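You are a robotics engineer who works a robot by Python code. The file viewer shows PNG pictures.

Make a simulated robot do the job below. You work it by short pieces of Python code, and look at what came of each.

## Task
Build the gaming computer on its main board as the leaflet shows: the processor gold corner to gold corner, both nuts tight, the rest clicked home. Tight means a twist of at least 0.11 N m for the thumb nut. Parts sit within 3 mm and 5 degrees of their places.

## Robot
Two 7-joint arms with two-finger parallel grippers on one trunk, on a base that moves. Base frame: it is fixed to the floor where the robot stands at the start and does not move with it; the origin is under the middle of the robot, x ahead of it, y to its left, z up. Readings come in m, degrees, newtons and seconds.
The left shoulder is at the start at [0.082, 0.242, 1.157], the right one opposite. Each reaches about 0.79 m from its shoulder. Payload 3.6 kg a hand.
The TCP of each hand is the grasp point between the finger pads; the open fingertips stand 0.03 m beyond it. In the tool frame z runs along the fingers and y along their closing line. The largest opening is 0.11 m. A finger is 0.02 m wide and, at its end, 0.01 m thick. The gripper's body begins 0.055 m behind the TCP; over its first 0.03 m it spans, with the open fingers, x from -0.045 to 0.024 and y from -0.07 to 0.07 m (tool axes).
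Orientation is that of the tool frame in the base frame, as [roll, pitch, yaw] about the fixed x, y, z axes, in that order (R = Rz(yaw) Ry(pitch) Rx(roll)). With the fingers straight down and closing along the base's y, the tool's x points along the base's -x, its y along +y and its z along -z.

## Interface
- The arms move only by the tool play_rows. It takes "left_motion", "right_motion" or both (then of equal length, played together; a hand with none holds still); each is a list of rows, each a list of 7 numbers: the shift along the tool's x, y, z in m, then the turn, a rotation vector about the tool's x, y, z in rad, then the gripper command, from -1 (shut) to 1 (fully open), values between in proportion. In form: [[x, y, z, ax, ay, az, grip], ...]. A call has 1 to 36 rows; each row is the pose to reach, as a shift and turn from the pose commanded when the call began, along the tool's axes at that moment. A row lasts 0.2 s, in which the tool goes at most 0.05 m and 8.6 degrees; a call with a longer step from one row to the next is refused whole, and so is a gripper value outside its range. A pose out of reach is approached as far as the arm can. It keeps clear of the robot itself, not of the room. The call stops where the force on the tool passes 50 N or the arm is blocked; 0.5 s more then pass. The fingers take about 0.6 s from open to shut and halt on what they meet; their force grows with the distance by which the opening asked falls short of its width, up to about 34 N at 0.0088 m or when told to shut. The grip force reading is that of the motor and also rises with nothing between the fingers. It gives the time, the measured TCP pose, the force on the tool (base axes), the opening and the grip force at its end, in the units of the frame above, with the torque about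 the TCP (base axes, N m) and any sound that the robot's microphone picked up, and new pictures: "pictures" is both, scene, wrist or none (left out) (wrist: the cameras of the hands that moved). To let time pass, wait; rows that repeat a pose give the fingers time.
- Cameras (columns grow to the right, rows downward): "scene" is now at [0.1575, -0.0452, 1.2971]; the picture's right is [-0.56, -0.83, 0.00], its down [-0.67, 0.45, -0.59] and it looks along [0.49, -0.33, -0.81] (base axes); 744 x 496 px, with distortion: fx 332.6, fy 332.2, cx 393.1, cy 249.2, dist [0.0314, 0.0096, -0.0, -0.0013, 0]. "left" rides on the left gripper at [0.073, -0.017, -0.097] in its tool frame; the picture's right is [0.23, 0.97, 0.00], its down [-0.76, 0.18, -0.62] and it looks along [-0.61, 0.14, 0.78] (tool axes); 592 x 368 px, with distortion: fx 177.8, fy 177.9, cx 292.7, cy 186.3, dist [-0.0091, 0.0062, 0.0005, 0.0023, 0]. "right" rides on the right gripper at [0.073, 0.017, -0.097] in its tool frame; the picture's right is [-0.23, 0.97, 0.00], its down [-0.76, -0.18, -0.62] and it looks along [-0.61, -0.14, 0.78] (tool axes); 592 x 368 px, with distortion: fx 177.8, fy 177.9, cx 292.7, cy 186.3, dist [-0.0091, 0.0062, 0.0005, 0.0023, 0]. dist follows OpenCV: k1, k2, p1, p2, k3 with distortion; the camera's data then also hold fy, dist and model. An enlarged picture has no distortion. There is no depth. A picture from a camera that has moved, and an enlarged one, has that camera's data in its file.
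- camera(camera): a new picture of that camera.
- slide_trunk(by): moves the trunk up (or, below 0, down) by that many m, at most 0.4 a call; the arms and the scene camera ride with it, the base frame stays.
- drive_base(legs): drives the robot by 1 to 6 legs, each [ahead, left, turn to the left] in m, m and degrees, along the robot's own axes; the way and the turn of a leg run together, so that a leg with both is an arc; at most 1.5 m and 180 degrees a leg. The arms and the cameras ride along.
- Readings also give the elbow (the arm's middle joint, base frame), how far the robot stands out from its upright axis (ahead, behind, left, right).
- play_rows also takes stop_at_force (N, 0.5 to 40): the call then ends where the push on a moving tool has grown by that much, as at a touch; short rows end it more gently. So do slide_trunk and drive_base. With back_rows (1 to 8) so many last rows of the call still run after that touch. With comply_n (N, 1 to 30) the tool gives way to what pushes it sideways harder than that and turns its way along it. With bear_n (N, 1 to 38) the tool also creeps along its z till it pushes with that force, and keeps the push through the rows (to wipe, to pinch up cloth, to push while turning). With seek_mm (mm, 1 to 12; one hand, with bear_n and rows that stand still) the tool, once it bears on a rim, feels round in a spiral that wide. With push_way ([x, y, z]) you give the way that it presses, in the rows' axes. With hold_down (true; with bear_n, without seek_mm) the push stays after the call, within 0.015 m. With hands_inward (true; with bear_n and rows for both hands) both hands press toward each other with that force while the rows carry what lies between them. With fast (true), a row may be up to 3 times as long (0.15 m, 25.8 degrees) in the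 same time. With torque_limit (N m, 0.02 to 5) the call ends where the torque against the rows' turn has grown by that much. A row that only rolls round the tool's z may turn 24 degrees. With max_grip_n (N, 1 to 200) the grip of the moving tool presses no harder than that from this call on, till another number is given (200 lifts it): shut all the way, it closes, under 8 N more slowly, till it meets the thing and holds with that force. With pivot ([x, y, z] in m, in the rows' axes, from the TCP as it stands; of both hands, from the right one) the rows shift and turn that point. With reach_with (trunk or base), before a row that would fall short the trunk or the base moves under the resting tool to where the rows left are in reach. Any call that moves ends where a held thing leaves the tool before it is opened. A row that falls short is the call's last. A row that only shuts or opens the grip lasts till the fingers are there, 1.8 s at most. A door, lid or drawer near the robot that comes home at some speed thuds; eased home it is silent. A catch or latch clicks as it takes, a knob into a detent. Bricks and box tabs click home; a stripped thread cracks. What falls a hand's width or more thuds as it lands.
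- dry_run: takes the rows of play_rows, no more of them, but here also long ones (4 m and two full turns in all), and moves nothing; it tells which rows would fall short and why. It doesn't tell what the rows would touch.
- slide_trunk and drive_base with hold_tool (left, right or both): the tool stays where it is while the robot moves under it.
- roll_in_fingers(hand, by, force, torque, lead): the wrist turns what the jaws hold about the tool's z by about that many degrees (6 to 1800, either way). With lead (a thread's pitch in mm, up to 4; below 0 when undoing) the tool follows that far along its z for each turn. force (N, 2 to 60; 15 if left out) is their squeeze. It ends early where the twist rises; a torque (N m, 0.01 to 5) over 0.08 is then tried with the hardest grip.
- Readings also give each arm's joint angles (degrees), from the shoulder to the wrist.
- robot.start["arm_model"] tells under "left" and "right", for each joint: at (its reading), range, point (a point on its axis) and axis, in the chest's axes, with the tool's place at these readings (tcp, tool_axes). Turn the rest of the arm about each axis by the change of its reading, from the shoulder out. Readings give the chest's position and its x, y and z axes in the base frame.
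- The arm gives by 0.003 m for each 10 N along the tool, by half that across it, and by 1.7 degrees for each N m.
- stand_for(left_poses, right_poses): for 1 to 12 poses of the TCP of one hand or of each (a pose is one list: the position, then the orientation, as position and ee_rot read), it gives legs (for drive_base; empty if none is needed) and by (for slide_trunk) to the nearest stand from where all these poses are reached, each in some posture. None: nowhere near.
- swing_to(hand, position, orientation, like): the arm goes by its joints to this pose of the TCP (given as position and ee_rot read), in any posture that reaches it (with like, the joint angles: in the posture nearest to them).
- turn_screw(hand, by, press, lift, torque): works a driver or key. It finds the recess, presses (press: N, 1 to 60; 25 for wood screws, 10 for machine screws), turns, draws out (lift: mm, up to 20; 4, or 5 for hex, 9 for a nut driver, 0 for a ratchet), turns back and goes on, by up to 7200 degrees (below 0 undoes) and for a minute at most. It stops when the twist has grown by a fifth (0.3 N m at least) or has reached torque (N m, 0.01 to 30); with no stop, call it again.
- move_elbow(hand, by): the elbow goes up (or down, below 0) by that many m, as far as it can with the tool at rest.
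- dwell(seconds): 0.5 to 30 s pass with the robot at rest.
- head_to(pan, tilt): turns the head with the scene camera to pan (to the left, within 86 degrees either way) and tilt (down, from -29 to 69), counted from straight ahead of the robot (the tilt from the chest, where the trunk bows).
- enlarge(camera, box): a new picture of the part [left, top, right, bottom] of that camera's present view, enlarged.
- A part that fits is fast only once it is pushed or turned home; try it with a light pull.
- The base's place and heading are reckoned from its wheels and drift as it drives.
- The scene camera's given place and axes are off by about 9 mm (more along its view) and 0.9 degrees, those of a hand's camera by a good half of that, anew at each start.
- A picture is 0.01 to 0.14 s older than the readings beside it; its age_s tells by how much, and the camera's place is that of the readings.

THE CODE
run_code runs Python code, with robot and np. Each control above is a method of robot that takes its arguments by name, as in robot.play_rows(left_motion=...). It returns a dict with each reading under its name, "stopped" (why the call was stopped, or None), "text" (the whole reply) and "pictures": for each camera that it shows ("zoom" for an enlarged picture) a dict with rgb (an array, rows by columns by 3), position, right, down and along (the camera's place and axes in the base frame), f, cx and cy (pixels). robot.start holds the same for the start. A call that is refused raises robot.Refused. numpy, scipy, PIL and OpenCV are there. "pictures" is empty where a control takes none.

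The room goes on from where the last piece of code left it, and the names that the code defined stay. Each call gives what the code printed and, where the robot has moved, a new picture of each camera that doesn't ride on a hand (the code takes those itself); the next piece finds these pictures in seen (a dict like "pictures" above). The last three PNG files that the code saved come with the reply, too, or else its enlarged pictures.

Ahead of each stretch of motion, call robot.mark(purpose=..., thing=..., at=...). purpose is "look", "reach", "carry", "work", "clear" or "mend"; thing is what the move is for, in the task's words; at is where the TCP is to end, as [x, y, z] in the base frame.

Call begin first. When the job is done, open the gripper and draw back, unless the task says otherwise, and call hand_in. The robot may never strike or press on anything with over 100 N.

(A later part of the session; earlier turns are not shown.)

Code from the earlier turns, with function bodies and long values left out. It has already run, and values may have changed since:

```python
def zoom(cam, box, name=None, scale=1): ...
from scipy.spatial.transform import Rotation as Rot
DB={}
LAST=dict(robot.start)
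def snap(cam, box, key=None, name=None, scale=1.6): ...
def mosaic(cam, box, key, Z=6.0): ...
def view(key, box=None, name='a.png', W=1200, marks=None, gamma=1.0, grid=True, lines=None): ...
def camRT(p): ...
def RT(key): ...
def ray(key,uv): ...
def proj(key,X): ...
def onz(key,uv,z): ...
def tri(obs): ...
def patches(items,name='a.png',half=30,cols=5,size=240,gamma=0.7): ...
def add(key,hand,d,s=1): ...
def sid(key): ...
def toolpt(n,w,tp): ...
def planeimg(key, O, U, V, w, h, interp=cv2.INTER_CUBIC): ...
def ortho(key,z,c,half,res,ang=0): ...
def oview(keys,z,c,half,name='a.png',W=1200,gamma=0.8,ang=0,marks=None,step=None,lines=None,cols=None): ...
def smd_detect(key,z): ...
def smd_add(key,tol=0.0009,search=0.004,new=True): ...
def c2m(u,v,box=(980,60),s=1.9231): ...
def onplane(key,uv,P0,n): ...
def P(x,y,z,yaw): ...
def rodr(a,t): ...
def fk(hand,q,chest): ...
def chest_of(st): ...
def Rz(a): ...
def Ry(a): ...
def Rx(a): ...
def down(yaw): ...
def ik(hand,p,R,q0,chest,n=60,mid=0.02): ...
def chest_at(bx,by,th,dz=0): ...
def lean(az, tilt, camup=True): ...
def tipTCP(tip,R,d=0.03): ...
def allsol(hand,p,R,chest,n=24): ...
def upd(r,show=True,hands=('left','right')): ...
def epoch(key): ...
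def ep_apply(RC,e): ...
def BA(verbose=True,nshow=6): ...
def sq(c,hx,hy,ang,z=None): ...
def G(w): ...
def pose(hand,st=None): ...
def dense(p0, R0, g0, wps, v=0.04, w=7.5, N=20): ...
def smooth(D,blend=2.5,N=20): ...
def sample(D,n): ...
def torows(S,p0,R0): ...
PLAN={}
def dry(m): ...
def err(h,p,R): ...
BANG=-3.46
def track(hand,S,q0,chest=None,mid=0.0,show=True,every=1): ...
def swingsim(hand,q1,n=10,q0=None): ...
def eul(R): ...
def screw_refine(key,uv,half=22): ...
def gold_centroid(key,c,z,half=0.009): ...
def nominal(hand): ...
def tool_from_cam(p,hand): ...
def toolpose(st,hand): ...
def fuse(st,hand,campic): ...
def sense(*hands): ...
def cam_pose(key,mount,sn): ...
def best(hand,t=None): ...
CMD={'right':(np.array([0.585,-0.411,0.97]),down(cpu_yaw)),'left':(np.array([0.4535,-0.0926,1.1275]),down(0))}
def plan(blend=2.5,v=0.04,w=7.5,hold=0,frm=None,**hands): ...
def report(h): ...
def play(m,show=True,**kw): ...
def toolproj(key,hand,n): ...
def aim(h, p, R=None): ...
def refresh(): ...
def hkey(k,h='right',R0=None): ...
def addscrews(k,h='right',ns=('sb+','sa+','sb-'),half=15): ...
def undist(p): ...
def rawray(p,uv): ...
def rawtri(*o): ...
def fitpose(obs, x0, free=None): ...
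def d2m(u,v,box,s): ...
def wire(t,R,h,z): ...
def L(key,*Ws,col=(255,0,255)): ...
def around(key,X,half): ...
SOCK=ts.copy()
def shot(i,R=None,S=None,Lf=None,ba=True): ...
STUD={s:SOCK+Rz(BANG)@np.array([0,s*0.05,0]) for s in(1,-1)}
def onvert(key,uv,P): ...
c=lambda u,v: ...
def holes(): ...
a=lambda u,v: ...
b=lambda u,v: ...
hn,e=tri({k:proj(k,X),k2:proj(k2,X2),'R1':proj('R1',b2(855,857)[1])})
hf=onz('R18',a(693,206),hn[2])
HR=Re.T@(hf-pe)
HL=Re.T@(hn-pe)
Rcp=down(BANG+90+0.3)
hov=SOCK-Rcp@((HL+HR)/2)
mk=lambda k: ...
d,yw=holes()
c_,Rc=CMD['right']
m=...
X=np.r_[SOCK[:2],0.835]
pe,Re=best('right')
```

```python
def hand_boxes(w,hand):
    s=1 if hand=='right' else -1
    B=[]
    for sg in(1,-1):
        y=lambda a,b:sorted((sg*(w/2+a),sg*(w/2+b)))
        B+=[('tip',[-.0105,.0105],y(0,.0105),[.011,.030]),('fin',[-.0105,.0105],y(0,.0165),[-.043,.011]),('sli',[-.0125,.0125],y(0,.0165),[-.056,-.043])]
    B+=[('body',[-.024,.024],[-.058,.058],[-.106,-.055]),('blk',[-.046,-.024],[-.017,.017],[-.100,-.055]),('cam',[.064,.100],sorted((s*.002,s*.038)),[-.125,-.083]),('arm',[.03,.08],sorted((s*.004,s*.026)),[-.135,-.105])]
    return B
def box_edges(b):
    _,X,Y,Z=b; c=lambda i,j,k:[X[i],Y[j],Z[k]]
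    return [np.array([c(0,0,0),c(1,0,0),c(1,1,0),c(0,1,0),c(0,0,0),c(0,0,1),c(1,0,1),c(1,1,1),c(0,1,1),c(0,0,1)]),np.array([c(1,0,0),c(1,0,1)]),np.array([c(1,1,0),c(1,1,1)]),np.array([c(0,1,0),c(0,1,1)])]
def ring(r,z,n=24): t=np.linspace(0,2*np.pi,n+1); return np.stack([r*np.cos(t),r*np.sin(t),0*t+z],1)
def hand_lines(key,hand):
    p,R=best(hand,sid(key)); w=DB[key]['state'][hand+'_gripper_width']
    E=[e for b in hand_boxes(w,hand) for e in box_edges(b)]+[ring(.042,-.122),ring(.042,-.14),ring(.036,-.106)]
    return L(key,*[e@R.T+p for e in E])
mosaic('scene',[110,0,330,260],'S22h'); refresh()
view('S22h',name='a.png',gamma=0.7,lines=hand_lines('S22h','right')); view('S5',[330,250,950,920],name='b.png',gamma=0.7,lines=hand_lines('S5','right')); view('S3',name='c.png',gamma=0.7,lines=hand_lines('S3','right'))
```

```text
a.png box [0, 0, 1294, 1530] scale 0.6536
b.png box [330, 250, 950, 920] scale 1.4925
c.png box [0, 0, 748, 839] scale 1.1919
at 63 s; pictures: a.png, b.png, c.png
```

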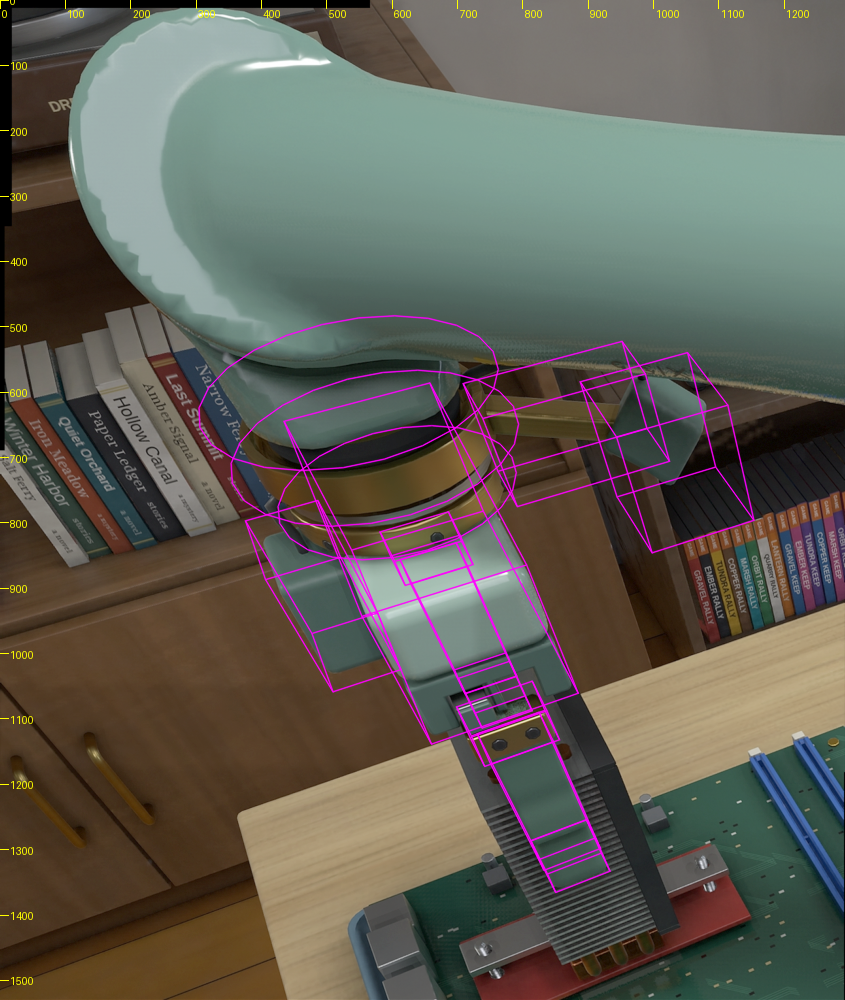

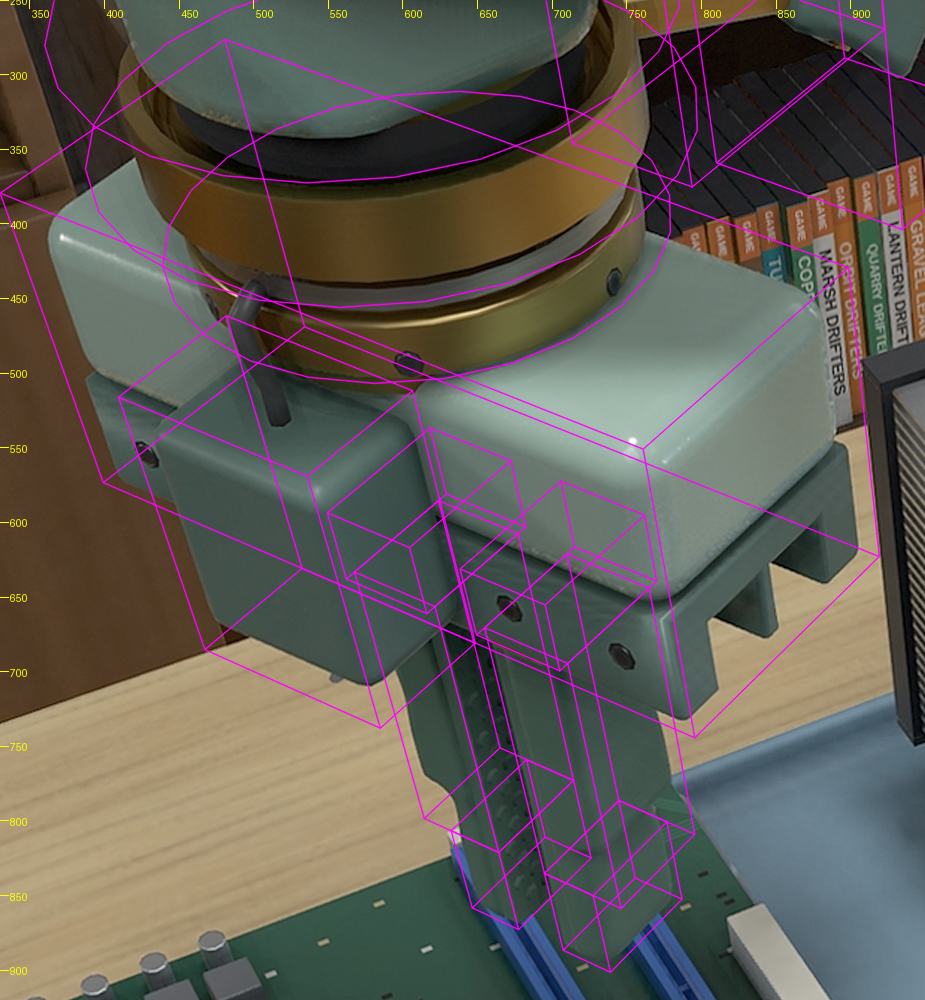

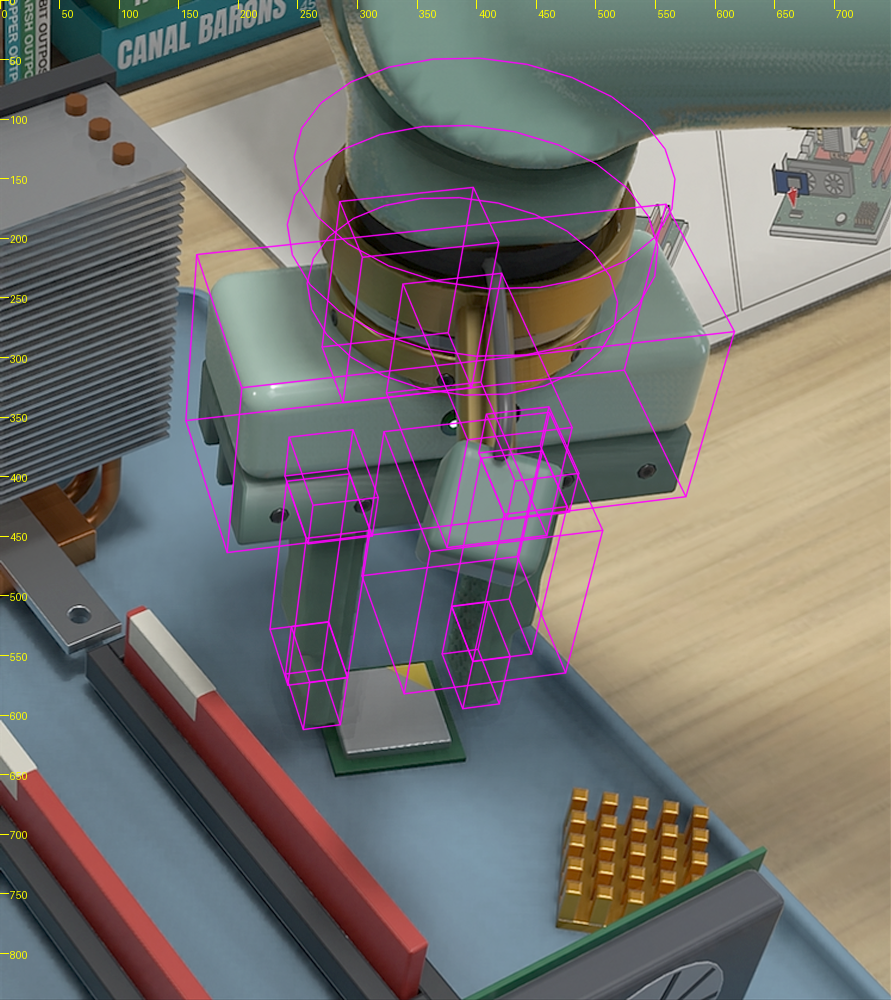

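```python
b1=oview(['S1','L2','R1','L5'],0.8065,(0.435,-0.058),(0.022,0.05),'a.png',W=1600,cols=2,gamma=0.9)
view('L5',[170,260,320,570],'b.png',gamma=0.8)
view('L5',[980,640,1400,900],'c.png',gamma=0.7)
```

```text
a.png mm/px 0.1250 cell 800 352 centre [ 0.435 -0.058]
b.png box [170, 260, 320, 570] scale 3.2258
c.png box [980, 640, 1400, 900] scale 2.8571
at 63 s; pictures: a.png, b.png, c.png
```

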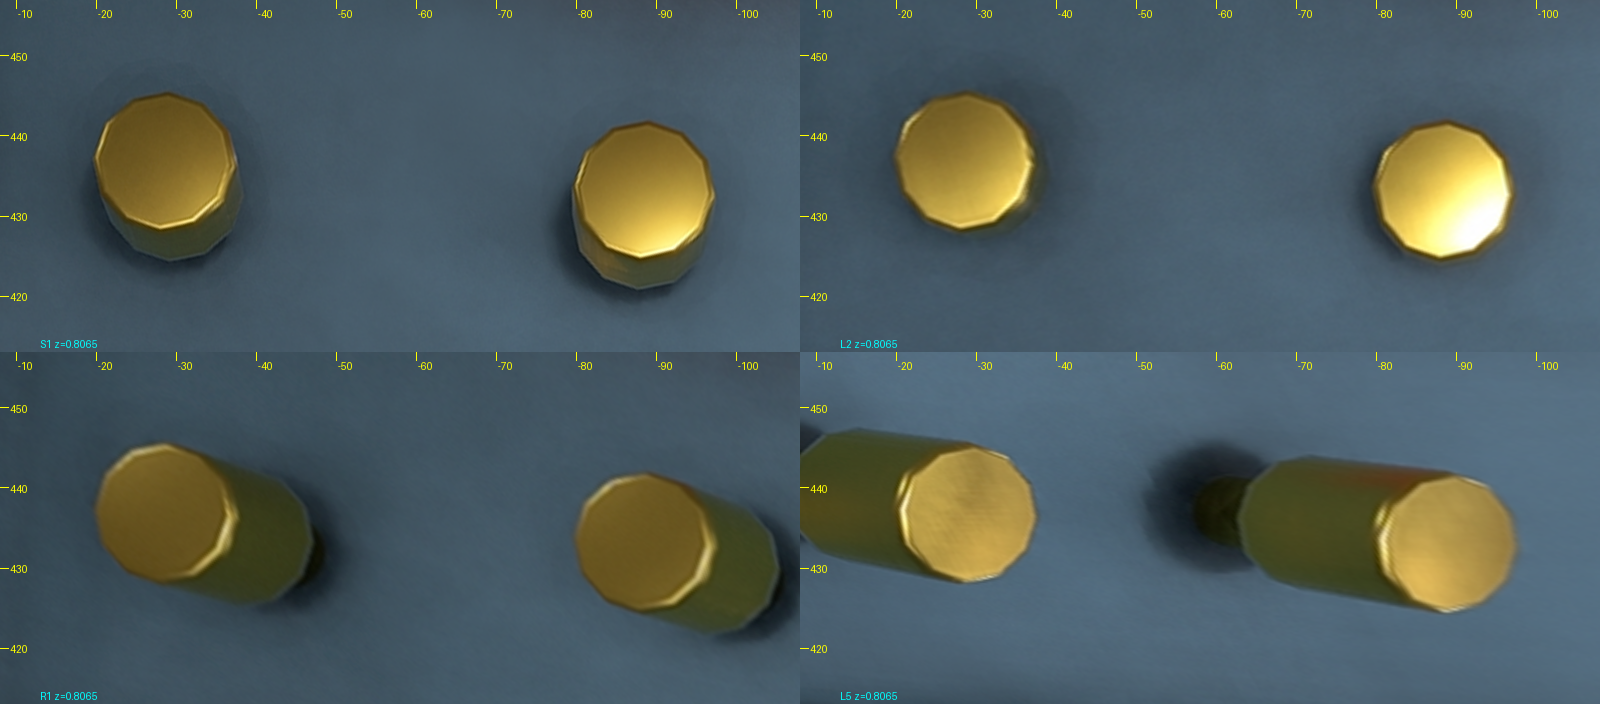

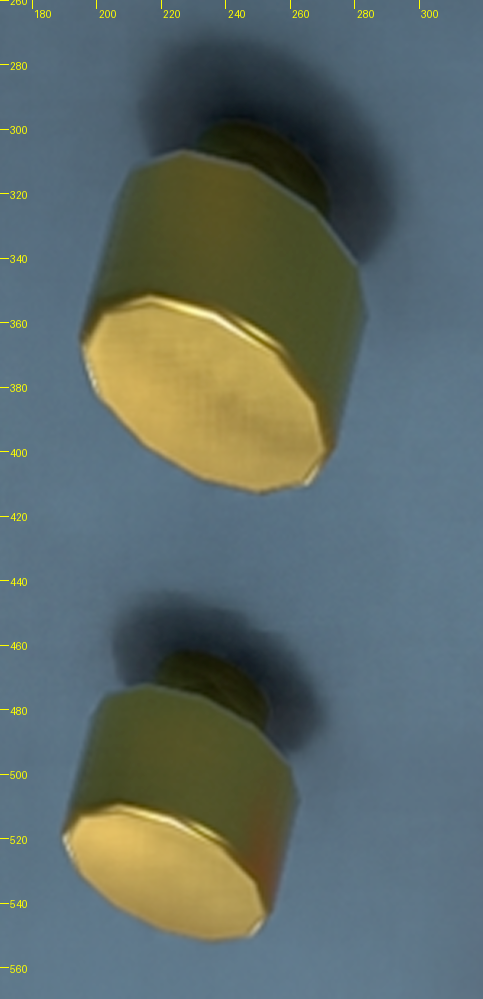

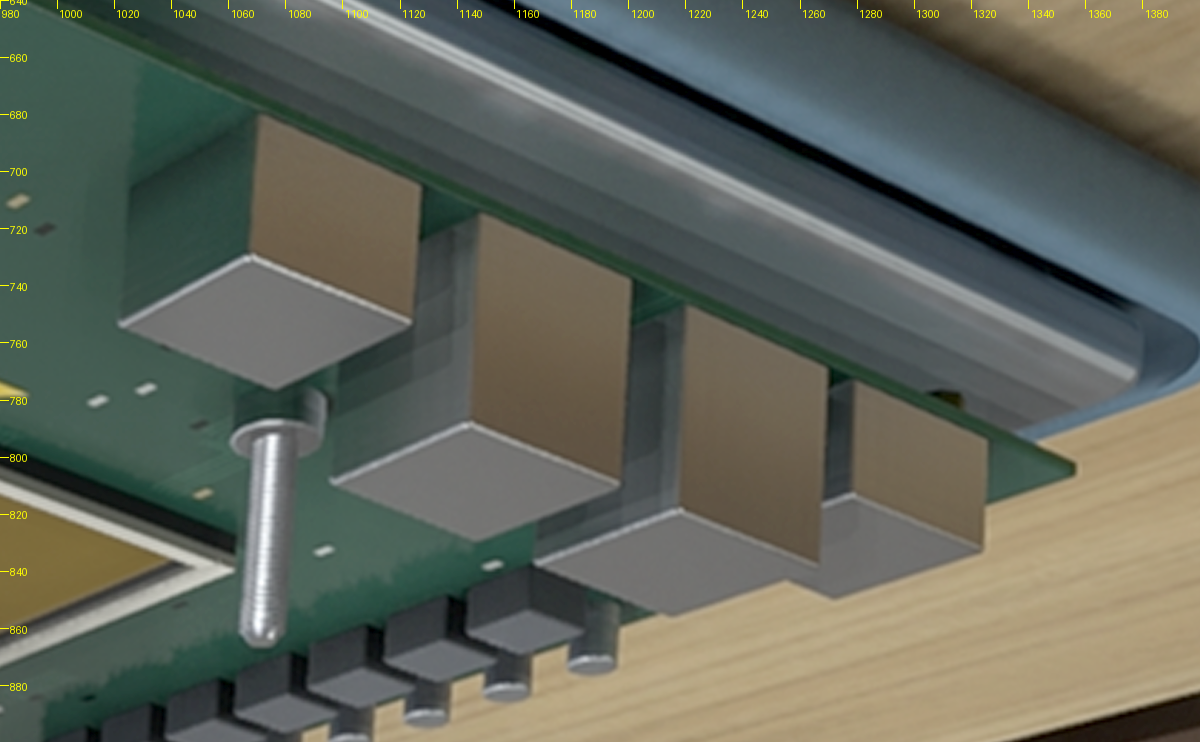

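```python
c=lambda u,v:d2m(u,v,(980,640),2.8571)
ZB=0.8118
for bot,top,inner,far in(((259,115),(251,256),(120,324),(411,323)),((479,214),(469,424),(332,482),(619,484)),((686,307),(679,509),(536,564),(820,563))):
    B=onz('L5',c(*bot),ZB); T=onvert('L5',c(*top),B); Q=Rz(-BANG)
    print(np.round(Q@(T-np.r_[SOCK[:2],0]),4),np.round(Q@(onz('L5',c(*inner),T[2])-np.r_[SOCK[:2],0]),4),np.round(Q@(onz('L5',c(*far),T[2])-np.r_[SOCK[:2],0]),4))
S0_=np.r_[SOCK[:2],0]
def obox(u,v,z,o=None,ang=None): return dict(o=S0_ if o is None else np.r_[o[:2],0],Q=Rz(BANG if ang is None else ang),lo=np.array([u[0],v[0],z[0]]),hi=np.array([u[1],v[1],z[1]]))
OBS={'fins':obox((-.046,.046),(-.021,.021),(.857,.955)),'frame':obox((-.0495,.0495),(-.0295,-.02),(.8535,.955)),'bar':obox((-.009,.009),(-.059,.059),(.83,.8363)),
'plate':obox((-.026,.026),(-.06,.06),(.81,.820)),'base':obox((-.036,.036),(-.023,.023),(.82,.857)),'port1':obox((-.045,-.02),(.072,.092),(.81,.829)),'port2':obox((-.014,.044),(.072,.092),(.81,.839)),'port3':obox((.05,.075),(.072,.092),(.81,.829)),
'board':obox((-.162,.082),(-.152,.092),(.79,.812)),'slots':obox((-.07,.08),(-.132,-.098),(.81,.826)),'pwr':obox((-.04,.03),(-.153,-.14),(.81,.827)),'pcie':obox((-.096,-.085),(-.032,.063),(.81,.824)),'chokes':obox((.048,.075),(-.05,.04),(.81,.825)),
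'floor':obox((-.32,.09),(-.4,.11),(.7,.7885)),'ramA':obox((-.07,.07),(-.004,.004),(.79,.832),(0.574,-0.296)),'ramB':obox((-.07,.07),(-.004,.004),(.79,.832),(0.571,-0.351)),
'fan':obox((-.0125,.0125),(-.046,.046),(.79,.881),(0.414,-0.260),5.6),'gpu':obox((-.015,.012),(-.09,.09),(.79,.875),(0.473,-0.343)),'wifi':obox((-.012,.008),(-.045,.04),(.79,.862),(0.417,-0.375))}
_pc={}
def hand_pts(w,hand,st=0.004):
    k=(round(w,4),hand)
    if k not in _pc:
        P=[];N=[]
        for n,X,Y,Z in hand_boxes(w,hand):
            if n=='body': Y=[-.0565,.0565]
            if n=='cam': X=[.064,.094];Z=[-.12,-.086]
            g=[np.linspace(a,b,max(2,int(np.ceil((b-a)/(st if n not in('tip','fin') else st/2)))+1)) for a,b in(X,Y,Z)]
            A=np.stack(np.meshgrid(*g,indexing='ij'),-1); m=np.ones(A.shape[:3],bool); m[1:-1,1:-1,1:-1]=False; P.append(A[m]); N+=[n]*m.sum()
        for z in np.arange(-.24,-.105,.006):
            r_=ring(.039 if z>-.15 else .048,z,48); P.append(r_); N+=['wrist']*len(r_)
        _pc[k]=(np.vstack(P),np.array(N))
    return _pc[k]
def clear(p,R,w,hand,skip=(),obs=None,top=3,extra=None):
    P_,N=hand_pts(w,hand)
    if extra is not None: P_=np.vstack([P_,extra]); N=np.r_[N,['held']*len(extra)]
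    W=P_@R.T+p; out=[]
    for n,b in (obs or OBS).items():
        if n in skip: continue
        l=(W-b['o'])@b['Q']; q=np.maximum(b['lo']-l,l-b['hi']); d=np.linalg.norm(np.maximum(q,0),axis=1)+np.minimum(q.max(1),0)
        i=d.argmin(); out.append((round(float(d[i])*1e3,1),n,str(N[i])))
    return sorted(out)[:top]
def nutpose(knob,az,tilt,camup=False,s=0.0045):
    R=lean(az,tilt,camup); return np.asarray(knob)-R[:,2]*(0.03-s),R
for tilt in(30,35,40,45,50):
  for hand,sg in(('right',-1),('left',1)):
    kn=np.r_[STUD[sg][:2],0.8483]
    print(tilt,hand,[(d,clear(*nutpose(kn,sg*90+BANG+d*sg,tilt),0.024,hand,skip=('bar',),top=1)[0]) for d in(0,30,40,50,60,75)])
```

```text
[-0.0446  0.0915  0.8272] [-0.0447  0.0739  0.8272] [-0.0234  0.0916  0.8272]
[-0.0146  0.0914  0.8353] [-0.0145  0.0739  0.8353] [0.0064 0.0917 0.8353]
[0.0157 0.0914 0.835 ] [0.0163 0.0734 0.835 ] [0.0363 0.0921 0.835 ]
30 right [(0, (9.9, 'frame', 'tip')), (30, (1.2, 'frame', 'tip')), (40, (-0.5, 'frame', 'tip')), (50, (-3.3, 'frame', 'body')), (60, (-4.6, 'frame', 'fin')), (75, (-13.6, 'fins', 'body'))]
30 left [(0, (13.2, 'port2', 'tip')), (30, (4.4, 'port2', 'tip')), (40, (2.3, 'port2', 'tip')), (50, (0.4, 'port2', 'tip')), (60, (-3.4, 'fins', 'body')), (75, (-13.6, 'fins', 'body'))]
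35 right [(0, (9.7, 'frame', 'tip')), (30, (1.4, 'frame', 'tip')), (40, (-0.2, 'frame', 'tip')), (50, (-1.8, 'frame', 'tip')), (60, (-4.3, 'frame', 'fin')), (75, (-7.8, 'fins', 'body'))]
35 left [(0, (12.9, 'port2', 'tip')), (30, (4.5, 'port2', 'tip')), (40, (2.4, 'port2', 'tip')), (50, (0.9, 'port2', 'tip')), (60, (-0.4, 'port2', 'tip')), (75, (-7.8, 'fins', 'body'))]
40 right [(0, (9.8, 'frame', 'tip')), (30, (0.9, 'frame', 'tip')), (40, (-0.5, 'frame', 'tip')), (50, (-1.4, 'frame', 'tip')), (60, (-3.5, 'frame', 'fin')), (75, (-4.7, 'frame', 'fin'))]
40 left [(0, (12.3, 'port2', 'tip')), (30, (4.6, 'port2', 'tip')), (40, (2.6, 'port2', 'tip')), (50, (0.9, 'port2', 'tip')), (60, (-0.1, 'port2', 'tip')), (75, (-2.2, 'fins', 'body'))]
45 right [(0, (9.9, 'frame', 'tip')), (30, (1.0, 'frame', 'tip')), (40, (-0.4, 'frame', 'tip')), (50, (-1.7, 'frame', 'tip')), (60, (-2.8, 'frame', 'fin')), (75, (-4.7, 'frame', 'fin'))]
45 left [(0, (11.6, 'port2', 'tip')), (30, (4.5, 'port2', 'tip')), (40, (2.6, 'port2', 'tip')), (50, (1.2, 'port2', 'tip')), (60, (0.0, 'port2', 'tip')), (75, (-0.8, 'port2', 'tip'))]
50 right [(0, (10.3, 'frame', 'tip')), (30, (0.4, 'frame', 'tip')), (40, (-0.7, 'frame', 'tip')), (50, (-1.4, 'frame', 'tip')), (60, (-2.4, 'frame', 'tip')), (75, (-4.7, 'frame', 'fin'))]
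50 left [(0, (10.8, 'port2', 'tip')), (30, (4.3, 'port2', 'tip')), (40, (2.6, 'port2', 'tip')), (50, (1.1, 'port2', 'tip')), (60, (0.1, 'port2', 'tip')), (75, (-0.6, 'port2', 'tip'))]
at 63 s; pictures: none, as the robot has not moved
```

```python
OBS['port1']['hi'][2]=.8275;OBS['port2']['hi'][2]=.8356;OBS['port3']['hi'][2]=.828; OBS['port1']['lo'][1]=OBS['port2']['lo'][1]=.0735
TILT=35
def nutpose(bot,az,tilt=TILT,a=0.0085,dz=0.002):
    R=lean(az,tilt,False); h=np.array([np.cos(np.radians(az)),np.sin(np.radians(az)),0])
    return np.asarray(bot)+h*a+[0,0,dz]-R@np.array([.010,0,.030]),R
NUT={'left':np.array([0.4369,-0.0286,0.7885]),'right':np.array([0.4333,-0.0886,0.7885])}
SG={'left':1,'right':-1}
for hand,azs in(('right',(-55,-60,-65,-95,-125,-130,-135)),('left',(130,125,120,90,70,65))):
    q=LAST[hand+'_joint angles']
    for az in azs:
        p,R=nutpose(np.r_[STUD[SG[hand]][:2],0.8363],az); q,e=ik(hand,p,R,q,chest_of(LAST),mid=0,n=150)
        print(hand,az,clear(p,R,0.023,hand,top=3),np.round(q),'e %.1f'%(e*1e3))
for hand,azs in(('right',(-48.5,-78.5)),('left',(71.5,101.5))):
    q=LAST[hand+'_joint angles']
    for az in azs:
        p,R=nutpose(NUT[hand],az); q,e=ik(hand,p,R,q,chest_of(LAST),mid=0,n=150)
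        print('pick',hand,az,clear(p,R,0.028,hand,top=3),np.round(q),'e %.1f'%(e*1e3),np.round(fk(hand,q,chest_of(LAST))[2][3],2))
```

```text
right -55 [(2.1, 'frame', 'tip'), (4.7, 'bar', 'tip'), (6.8, 'base', 'tip')] [  82.    7.  -60.   20.  131. -120.  -73.] e 0.0
right -60 [(3.0, 'frame', 'tip'), (4.5, 'bar', 'tip'), (8.0, 'base', 'tip')] [  79.   13.  -60.   33.  131. -116.  -65.] e 0.0
right -65 [(4.1, 'bar', 'tip'), (4.1, 'frame', 'tip'), (9.2, 'base', 'tip')] [  77.   16.  -60.   41.  130. -111.  -60.] e 0.0
right -95 [(2.8, 'bar', 'tip'), (12.1, 'frame', 'tip'), (18.0, 'plate', 'tip')] [ 69.  31. -61.  72. 115. -84. -31.] e 0.0
right -125 [(3.4, 'frame', 'tip'), (4.3, 'bar', 'tip'), (8.4, 'base', 'tip')] [ 67.  38. -66.  92.  89. -68.   9.] e 0.0
right -130 [(2.5, 'frame', 'tip'), (4.6, 'bar', 'tip'), (7.2, 'base', 'tip')] [ 67.  39. -66.  94.  84. -68.  18.] e 0.0
right -135 [(1.4, 'frame', 'tip'), (4.9, 'bar', 'tip'), (6.2, 'base', 'tip')] [ 66.  39. -67.  96.  79. -68.  26.] e 0.0
left 130 [(3.1, 'port2', 'tip'), (5.0, 'bar', 'tip'), (5.8, 'base', 'tip')] [ 78.  20. -83.  84.  78. -62.  33.] e 0.0
left 125 [(3.7, 'port2', 'tip'), (4.7, 'bar', 'tip'), (6.8, 'base', 'tip')] [ 79.  20. -83.  82.  82. -61.  24.] e 0.0
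left 120 [(4.5, 'bar', 'tip'), (4.6, 'port2', 'tip'), (8.0, 'base', 'tip')] [ 79.  20. -82.  80.  87. -61.  15.] e 0.0
left 90 [(2.7, 'bar', 'tip'), (12.3, 'port2', 'tip'), (17.4, 'base', 'tip')] [ 79.  13. -76.  59. 116. -76. -33.] e 0.0
left 70 [(3.1, 'bar', 'tip'), (9.3, 'port2', 'tip'), (12.8, 'base', 'tip')] [ 82.   0. -72.  30. 129. -95. -58.] e 0.0
left 65 [(3.5, 'bar', 'tip'), (7.8, 'port2', 'tip'), (11.2, 'base', 'tip')] [  85.   -9.  -69.   11.  131. -102.  -69.] e 1.9
pick right -48.5 [(1.7, 'floor', 'tip'), (27.4, 'board', 'cam'), (28.8, 'gpu', 'cam')] [ 55.  36. -70. 111. 114. -94. -38.] e 0.0 [ 0.39 -0.44  0.97]
pick right -78.5 [(-1.9, 'fan', 'cam'), (1.7, 'floor', 'tip'), (3.2, 'gpu', 'cam')] [ 46.  44. -67. 125.  91. -78. -12.] e 0.0 [ 0.34 -0.48  0.97]
pick left 71.5 [(1.7, 'floor', 'tip'), (59.7, 'board', 'body'), (119.6, 'pcie', 'body')] [ 67.  38. -89. 119.  94. -65. -16.] e 0.0 [0.41 0.37 1.01]
pick left 101.5 [(1.7, 'floor', 'tip'), (82.2, 'board', 'fin'), (147.4, 'pcie', 'body')] [ 58.  41. -87. 130.  62. -67.  30.] e 0.0 [0.38 0.38 0.99]
at 63 s; pictures: none, as the robot has not moved
```

```python
def pathclear(h,skip=(),extra=None,every=1):
    out=[]
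    for i,s in enumerate(PLAN[h]):
        if i%every==0 or i==len(PLAN[h])-1:
            out.append((i+1,)+clear(s[:3],Rot.from_quat(s[3:7]).as_matrix(),max(0.0,(s[7]+1)*0.055),h,skip,top=1,extra=extra)[0])
    print(h,out)
robot.mark(purpose='clear',thing='cooler',at=[0.705,-0.107,1.0])
c_,Rc=CMD['right']
m=plan(right=[dict(p=c_+[0,0,0.002],v=0.003),dict(g=1,n=1.5),dict(n=1.0),dict(p=[0.7045,-0.1065,0.985],v=0.022)],blend=1.2)
r=play(m)
AZ0={'right':-48.5,'left':71.5}
PK={h:nutpose(NUT[h],AZ0[h]) for h in AZ0}
pr,Rr=PK['right']; pl,Rl=PK['left']
m=plan(right=[dict(p=[0.69,-0.107,1.005],v=0.025),dict(p=[0.58,-0.11,1.0],R=lean(-75,12,False),g=G(0.05)),dict(p=pr+[0,0,0.07],R=Rr,g=G(0.028)),dict(p=pr+[0,0,0.022],v=0.016)],
       left=[dict(n=6),dict(p=pl+[0,0.01,0.07],R=Rl,g=G(0.028),v=0.025,w=5),dict(p=pl+[0,0,0.022],v=0.016)])
pathclear('right'); pathclear('left',every=3); dry(m)
```

```text
t 65.3 stopped: None
  right [0.7057, -0.1074, 0.983] [-179.9, 0.2, -93.6] F [0.1, -0.2, -0.3] T [0.01, -0.02, 0.01] w 0.1099 0.0 q [96.2, 10.9, -80.2, 62.4, 122.5, -118.4, 4.3]
  >> right joints allow a turn about the tool's z of: [200.0, -190.0]
  right est [ 0.7054 -0.1078  0.9833] cmd [ 0.7045 -0.1065  0.985 ] est-cmd mm [ 0.92 -1.29 -1.69] deg [ 0.23 -0.1  -0.17]
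right [(1, 6.7, 'fins', 'tip'), (2, 8.4, 'fins', 'tip'), (3, 13.7, 'fins', 'tip'), (4, 16.9, 'fins', 'tip'), (5, 15.7, 'fins', 'tip'), (6, 22.8, 'fins', 'tip'), (7, 49.1, 'fins', 'fin'), (8, 71.7, 'frame', 'fin'), (9, 72.8, 'frame', 'body'), (10, 82.8, 'frame', 'body'), (11, 84.7, 'gpu', 'cam'), (12, 61.2, 'gpu', 'cam'), (13, 45.3, 'gpu', 'cam'), (14, 36.8, 'gpu', 'cam'), (15, 32.8, 'gpu', 'cam'), (16, 30.5, 'gpu', 'cam'), (17, 25.8, 'floor', 'tip'), (18, 23.7, 'floor', 'tip')]
left [(1, 163.7, 'board', 'tip'), (4, 163.7, 'board', 'tip'), (7, 161.0, 'board', 'tip'), (10, 117.0, 'board', 'tip'), (13, 78.7, 'floor', 'tip'), (16, 35.8, 'floor', 'tip'), (18, 23.7, 'floor', 'tip')]
rows 18 | every row is in reach
at 65 s; pictures: scene
```

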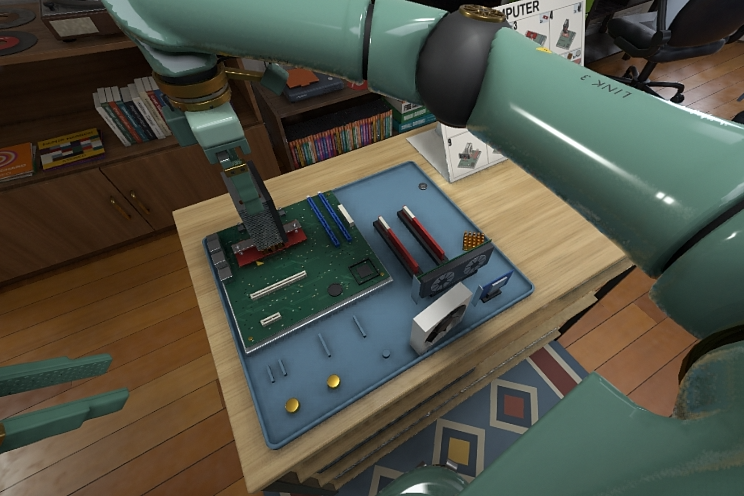

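```python
robot.mark(purpose='reach',thing='thumb nuts',at=[float(x) for x in pr])
m=plan(right=[dict(p=[0.695,-0.107,1.012],v=0.025),dict(p=[0.59,-0.11,1.01],R=lean(-75,10,False),g=G(0.07)),dict(p=pr+[0,0,0.07],R=Rr,g=G(0.028)),dict(p=pr+[0,0,0.022],v=0.016)],
       left=[dict(n=6),dict(p=pl+[0,0.01,0.07],R=Rl,g=G(0.028),v=0.025,w=5),dict(p=pl+[0,0,0.022],v=0.016)],hold=1)
pathclear('right',every=2)
r=play(m)
mosaic('right',[190,60,400,230],'R23'); mosaic('left',[190,60,400,230],'L23'); mosaic('scene',[190,110,420,440],'S23'); refresh()
for k in('S23',): smd_add(k,tol=0.0012,new=False)
BA(False)
mk=lambda k:[proj(k,NUT[h]+[0,0,0.018]) for h in NUT]
view('R23',name='a.png',W=1000,gamma=0.7,marks=mk('R23')); view('L23',name='b.png',W=1000,gamma=0.7,marks=mk('L23')); view('S23',name='c.png',gamma=0.7,marks=mk('S23'))
```

```text
right [(1, 7.6, 'fins', 'tip'), (3, 19.1, 'fins', 'tip'), (5, 24.6, 'fins', 'tip'), (7, 37.7, 'fins', 'tip'), (9, 72.7, 'frame', 'body'), (11, 88.1, 'board', 'tip'), (13, 46.7, 'gpu', 'cam'), (15, 33.0, 'gpu', 'cam'), (17, 25.8, 'floor', 'tip'), (19, 23.7, 'floor', 'tip')]
t 70.2 stopped: None
  right [0.4469, -0.101, 0.8426] [-180.0, 34.9, -48.8] F [0.5, -0.7, -1.0] T [0.03, 0.03, 0.0] w 0.0278 0.1 q [53.6, 35.2, -65.8, 113.4, 115.8, -99.4, -33.2]
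  left [0.4425, -0.0101, 0.8415] [-180.0, 34.9, 71.8] F [-0.7, -0.2, -0.1] T [0.01, -0.02, -0.04] w 0.0286 0.1 q [68.1, 38.4, -87.5, 120.9, 95.3, -66.9, -12.9]
  >> left joints allow a turn about the tool's z of: [160.0, -180.0]
  >> right joints allow a turn about the tool's z of: [270.0, -170.0]
  right est [ 0.4464 -0.1018  0.8428] cmd [ 0.4449 -0.1017  0.8428] est-cmd mm [ 1.54 -0.03  0.04] deg [-0.05 -0.   -0.28]
  left est [ 0.4425 -0.011   0.8424] cmd [ 0.4425 -0.012   0.8428] est-cmd mm [ 0.05  1.01 -0.38] deg [0.07 0.04 0.22]
S23 found 44 matched 44 shift mm [0.13 0.09]
a.png box [0, 0, 1265, 1034] scale 0.7905
b.png box [0, 0, 1265, 1034] scale 0.7905
c.png box [0, 0, 1365, 1969] scale 0.5079
at 70 s; pictures: scene, a.png, b.png, c.png
```

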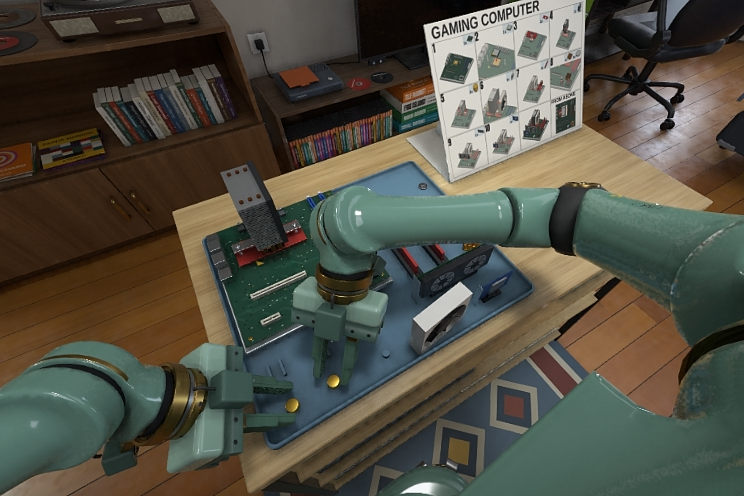

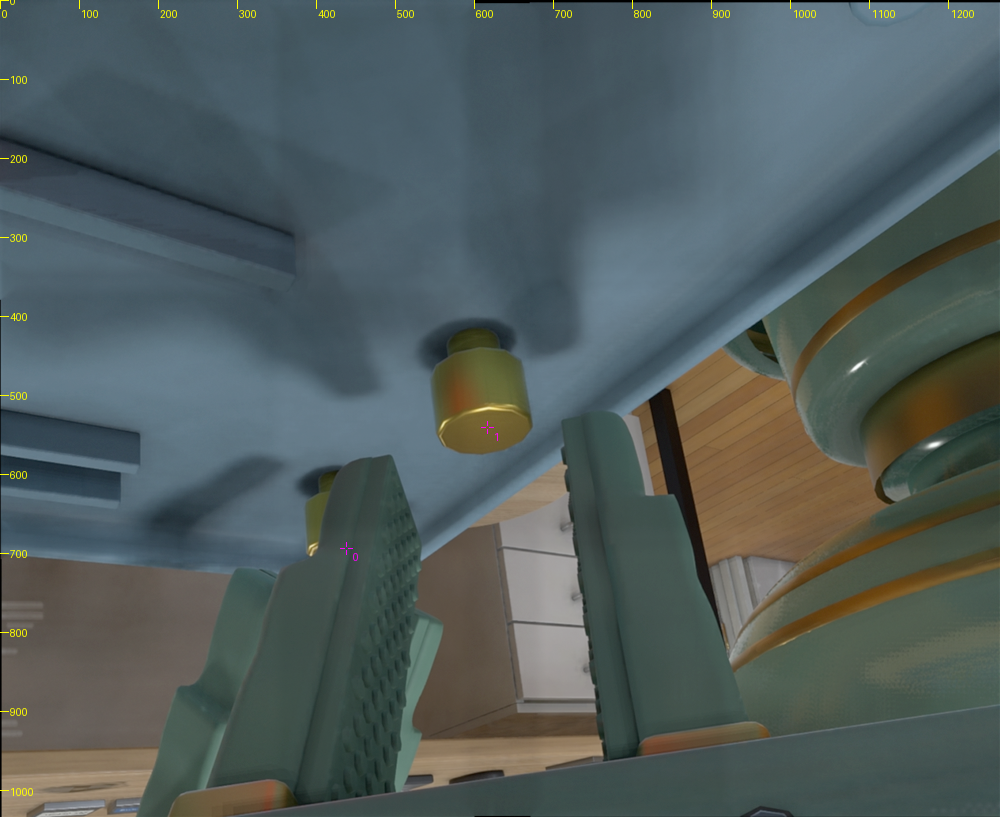

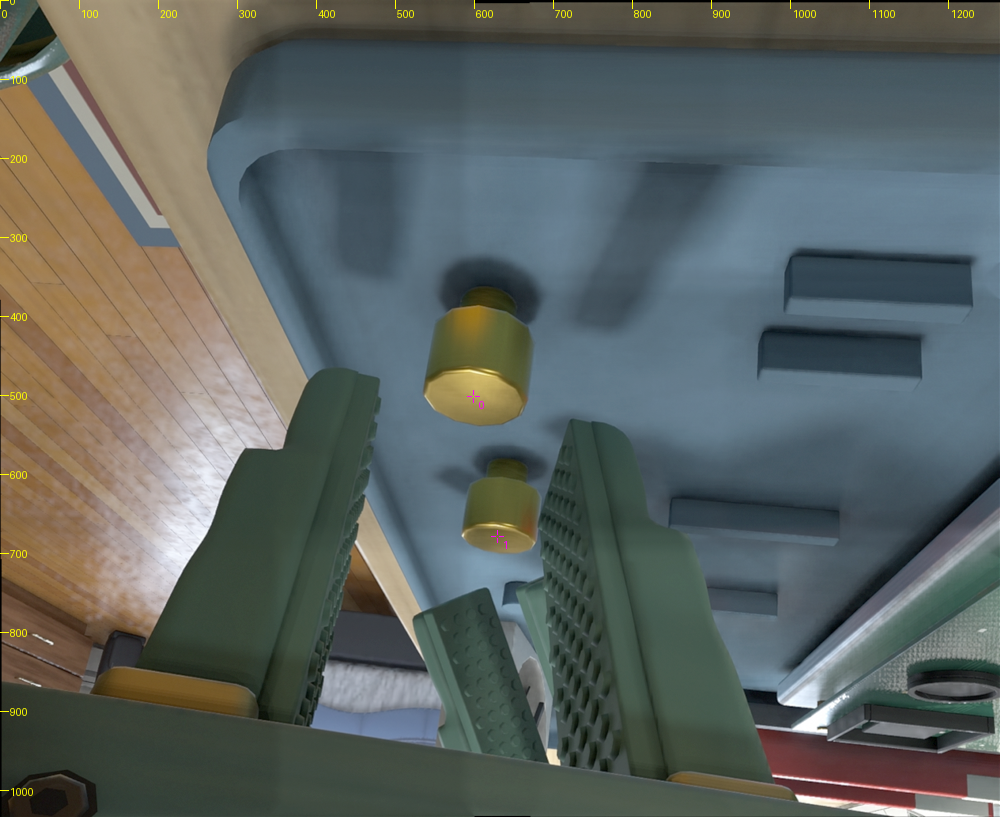

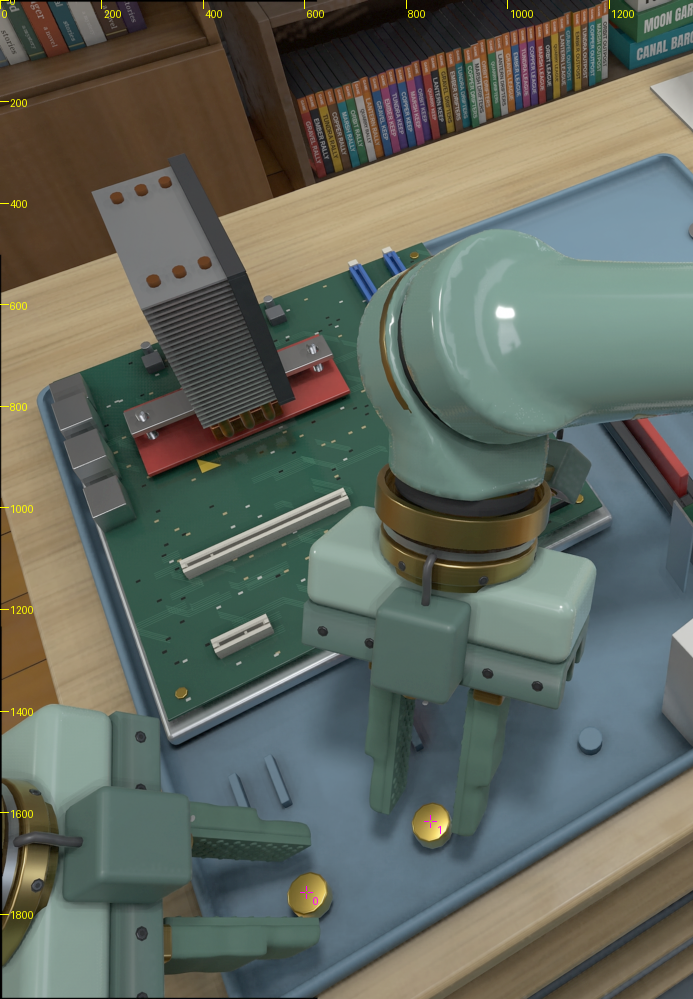

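```python
m=plan(right=[dict(p=pr+[-0.0008,-0.0003,0.0003],v=0.007)],left=[dict(p=pl+[0.0003,-0.0003,0.0003],v=0.007)],blend=2,hold=1)
r=play(m)
if max(np.linalg.norm(r[h+'_contact_force']) for h in SG)<4:
    r=play(plan(right=[dict(g=-1,n=1)],left=[dict(g=-1,n=1)],blend=0.05,hold=2),max_grip_n=16)
mosaic('right',[240,110,340,200],'R24'); mosaic('left',[240,110,340,200],'L24'); mosaic('scene',[190,110,420,440],'S24'); refresh()
smd_add('S24',tol=0.0012,new=False); BA(False)
view('R24',name='a.png',W=800,gamma=0.7,marks=mk('R24')); view('L24',name='b.png',W=800,gamma=0.7,marks=mk('L24')); view('S24',[400,1450,1050,1950],name='c.png',gamma=0.7,marks=mk('S24'))
```

```text
t 71.7 stopped: None
  right [0.4443, -0.1025, 0.8209] [-180.0, 34.9, -48.8] F [0.0, -0.1, 0.2] T [-0.01, 0.02, 0.0] w 0.0278 0.0 q [50.1, 34.5, -64.8, 111.2, 113.0, -99.2, -36.0]
  left [0.4409, -0.0122, 0.8208] [-180.0, 34.9, 71.8] F [-0.1, -0.3, -0.3] T [0.01, -0.01, -0.03] w 0.0286 0.0 q [65.4, 37.8, -88.2, 118.4, 92.9, -65.2, -15.4]
  >> left joints allow a turn about the tool's z of: [150.0, -180.0]
  >> right joints allow a turn about the tool's z of: [220.0, -160.0]
  right est [ 0.4451 -0.1032  0.8203] cmd [ 0.4441 -0.102   0.8211] est-cmd mm [ 1.01 -1.22 -0.8 ] deg [-0.03 -0.05 -0.23]
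  left est [ 0.4416 -0.0129  0.8198] cmd [ 0.4428 -0.0123  0.8211] est-cmd mm [-1.21 -0.61 -1.31] deg [ 0.12 -0.02  0.26]
t 73.1 stopped: None
  right [0.4442, -0.1025, 0.8211] [-179.9, 35.0, -48.8] F [1.8, 2.5, 1.1] T [0.07, 0.0, -0.06] w 0.0168 16.3 q [49.9, 34.6, -64.6, 111.4, 112.8, -98.9, -36.2]
  left [0.4411, -0.0121, 0.8212] [-179.7, 35.0, 71.9] F [-0.6, -1.0, 2.1] T [-0.03, 0.06, -0.01] w 0.0166 16.5 q [65.5, 37.7, -88.1, 118.2, 93.3, -65.2, -15.6]
  >> left joints allow a turn about the tool's z of: [150.0, -180.0]
  >> right joints allow a turn about the tool's z of: [220.0, -160.0]
  right est [ 0.4455 -0.103   0.821 ] cmd [ 0.4441 -0.102   0.8211] est-cmd mm [ 1.38 -0.98 -0.11] deg [ 0.12 -0.14 -0.37]
  left est [ 0.4424 -0.0122  0.821 ] cmd [ 0.4428 -0.0123  0.8211] est-cmd mm [-0.4   0.06 -0.15] deg [0.12 0.26 0.2 ]
S24 found 56 matched 56 shift mm [0.13 0.03]
a.png box [0, 0, 601, 549] scale 1.3311
b.png box [0, 0, 601, 549] scale 1.3311
c.png box [400, 1450, 1050, 1950] scale 1.8462
at 73 s; pictures: scene, a.png, b.png, c.png
```

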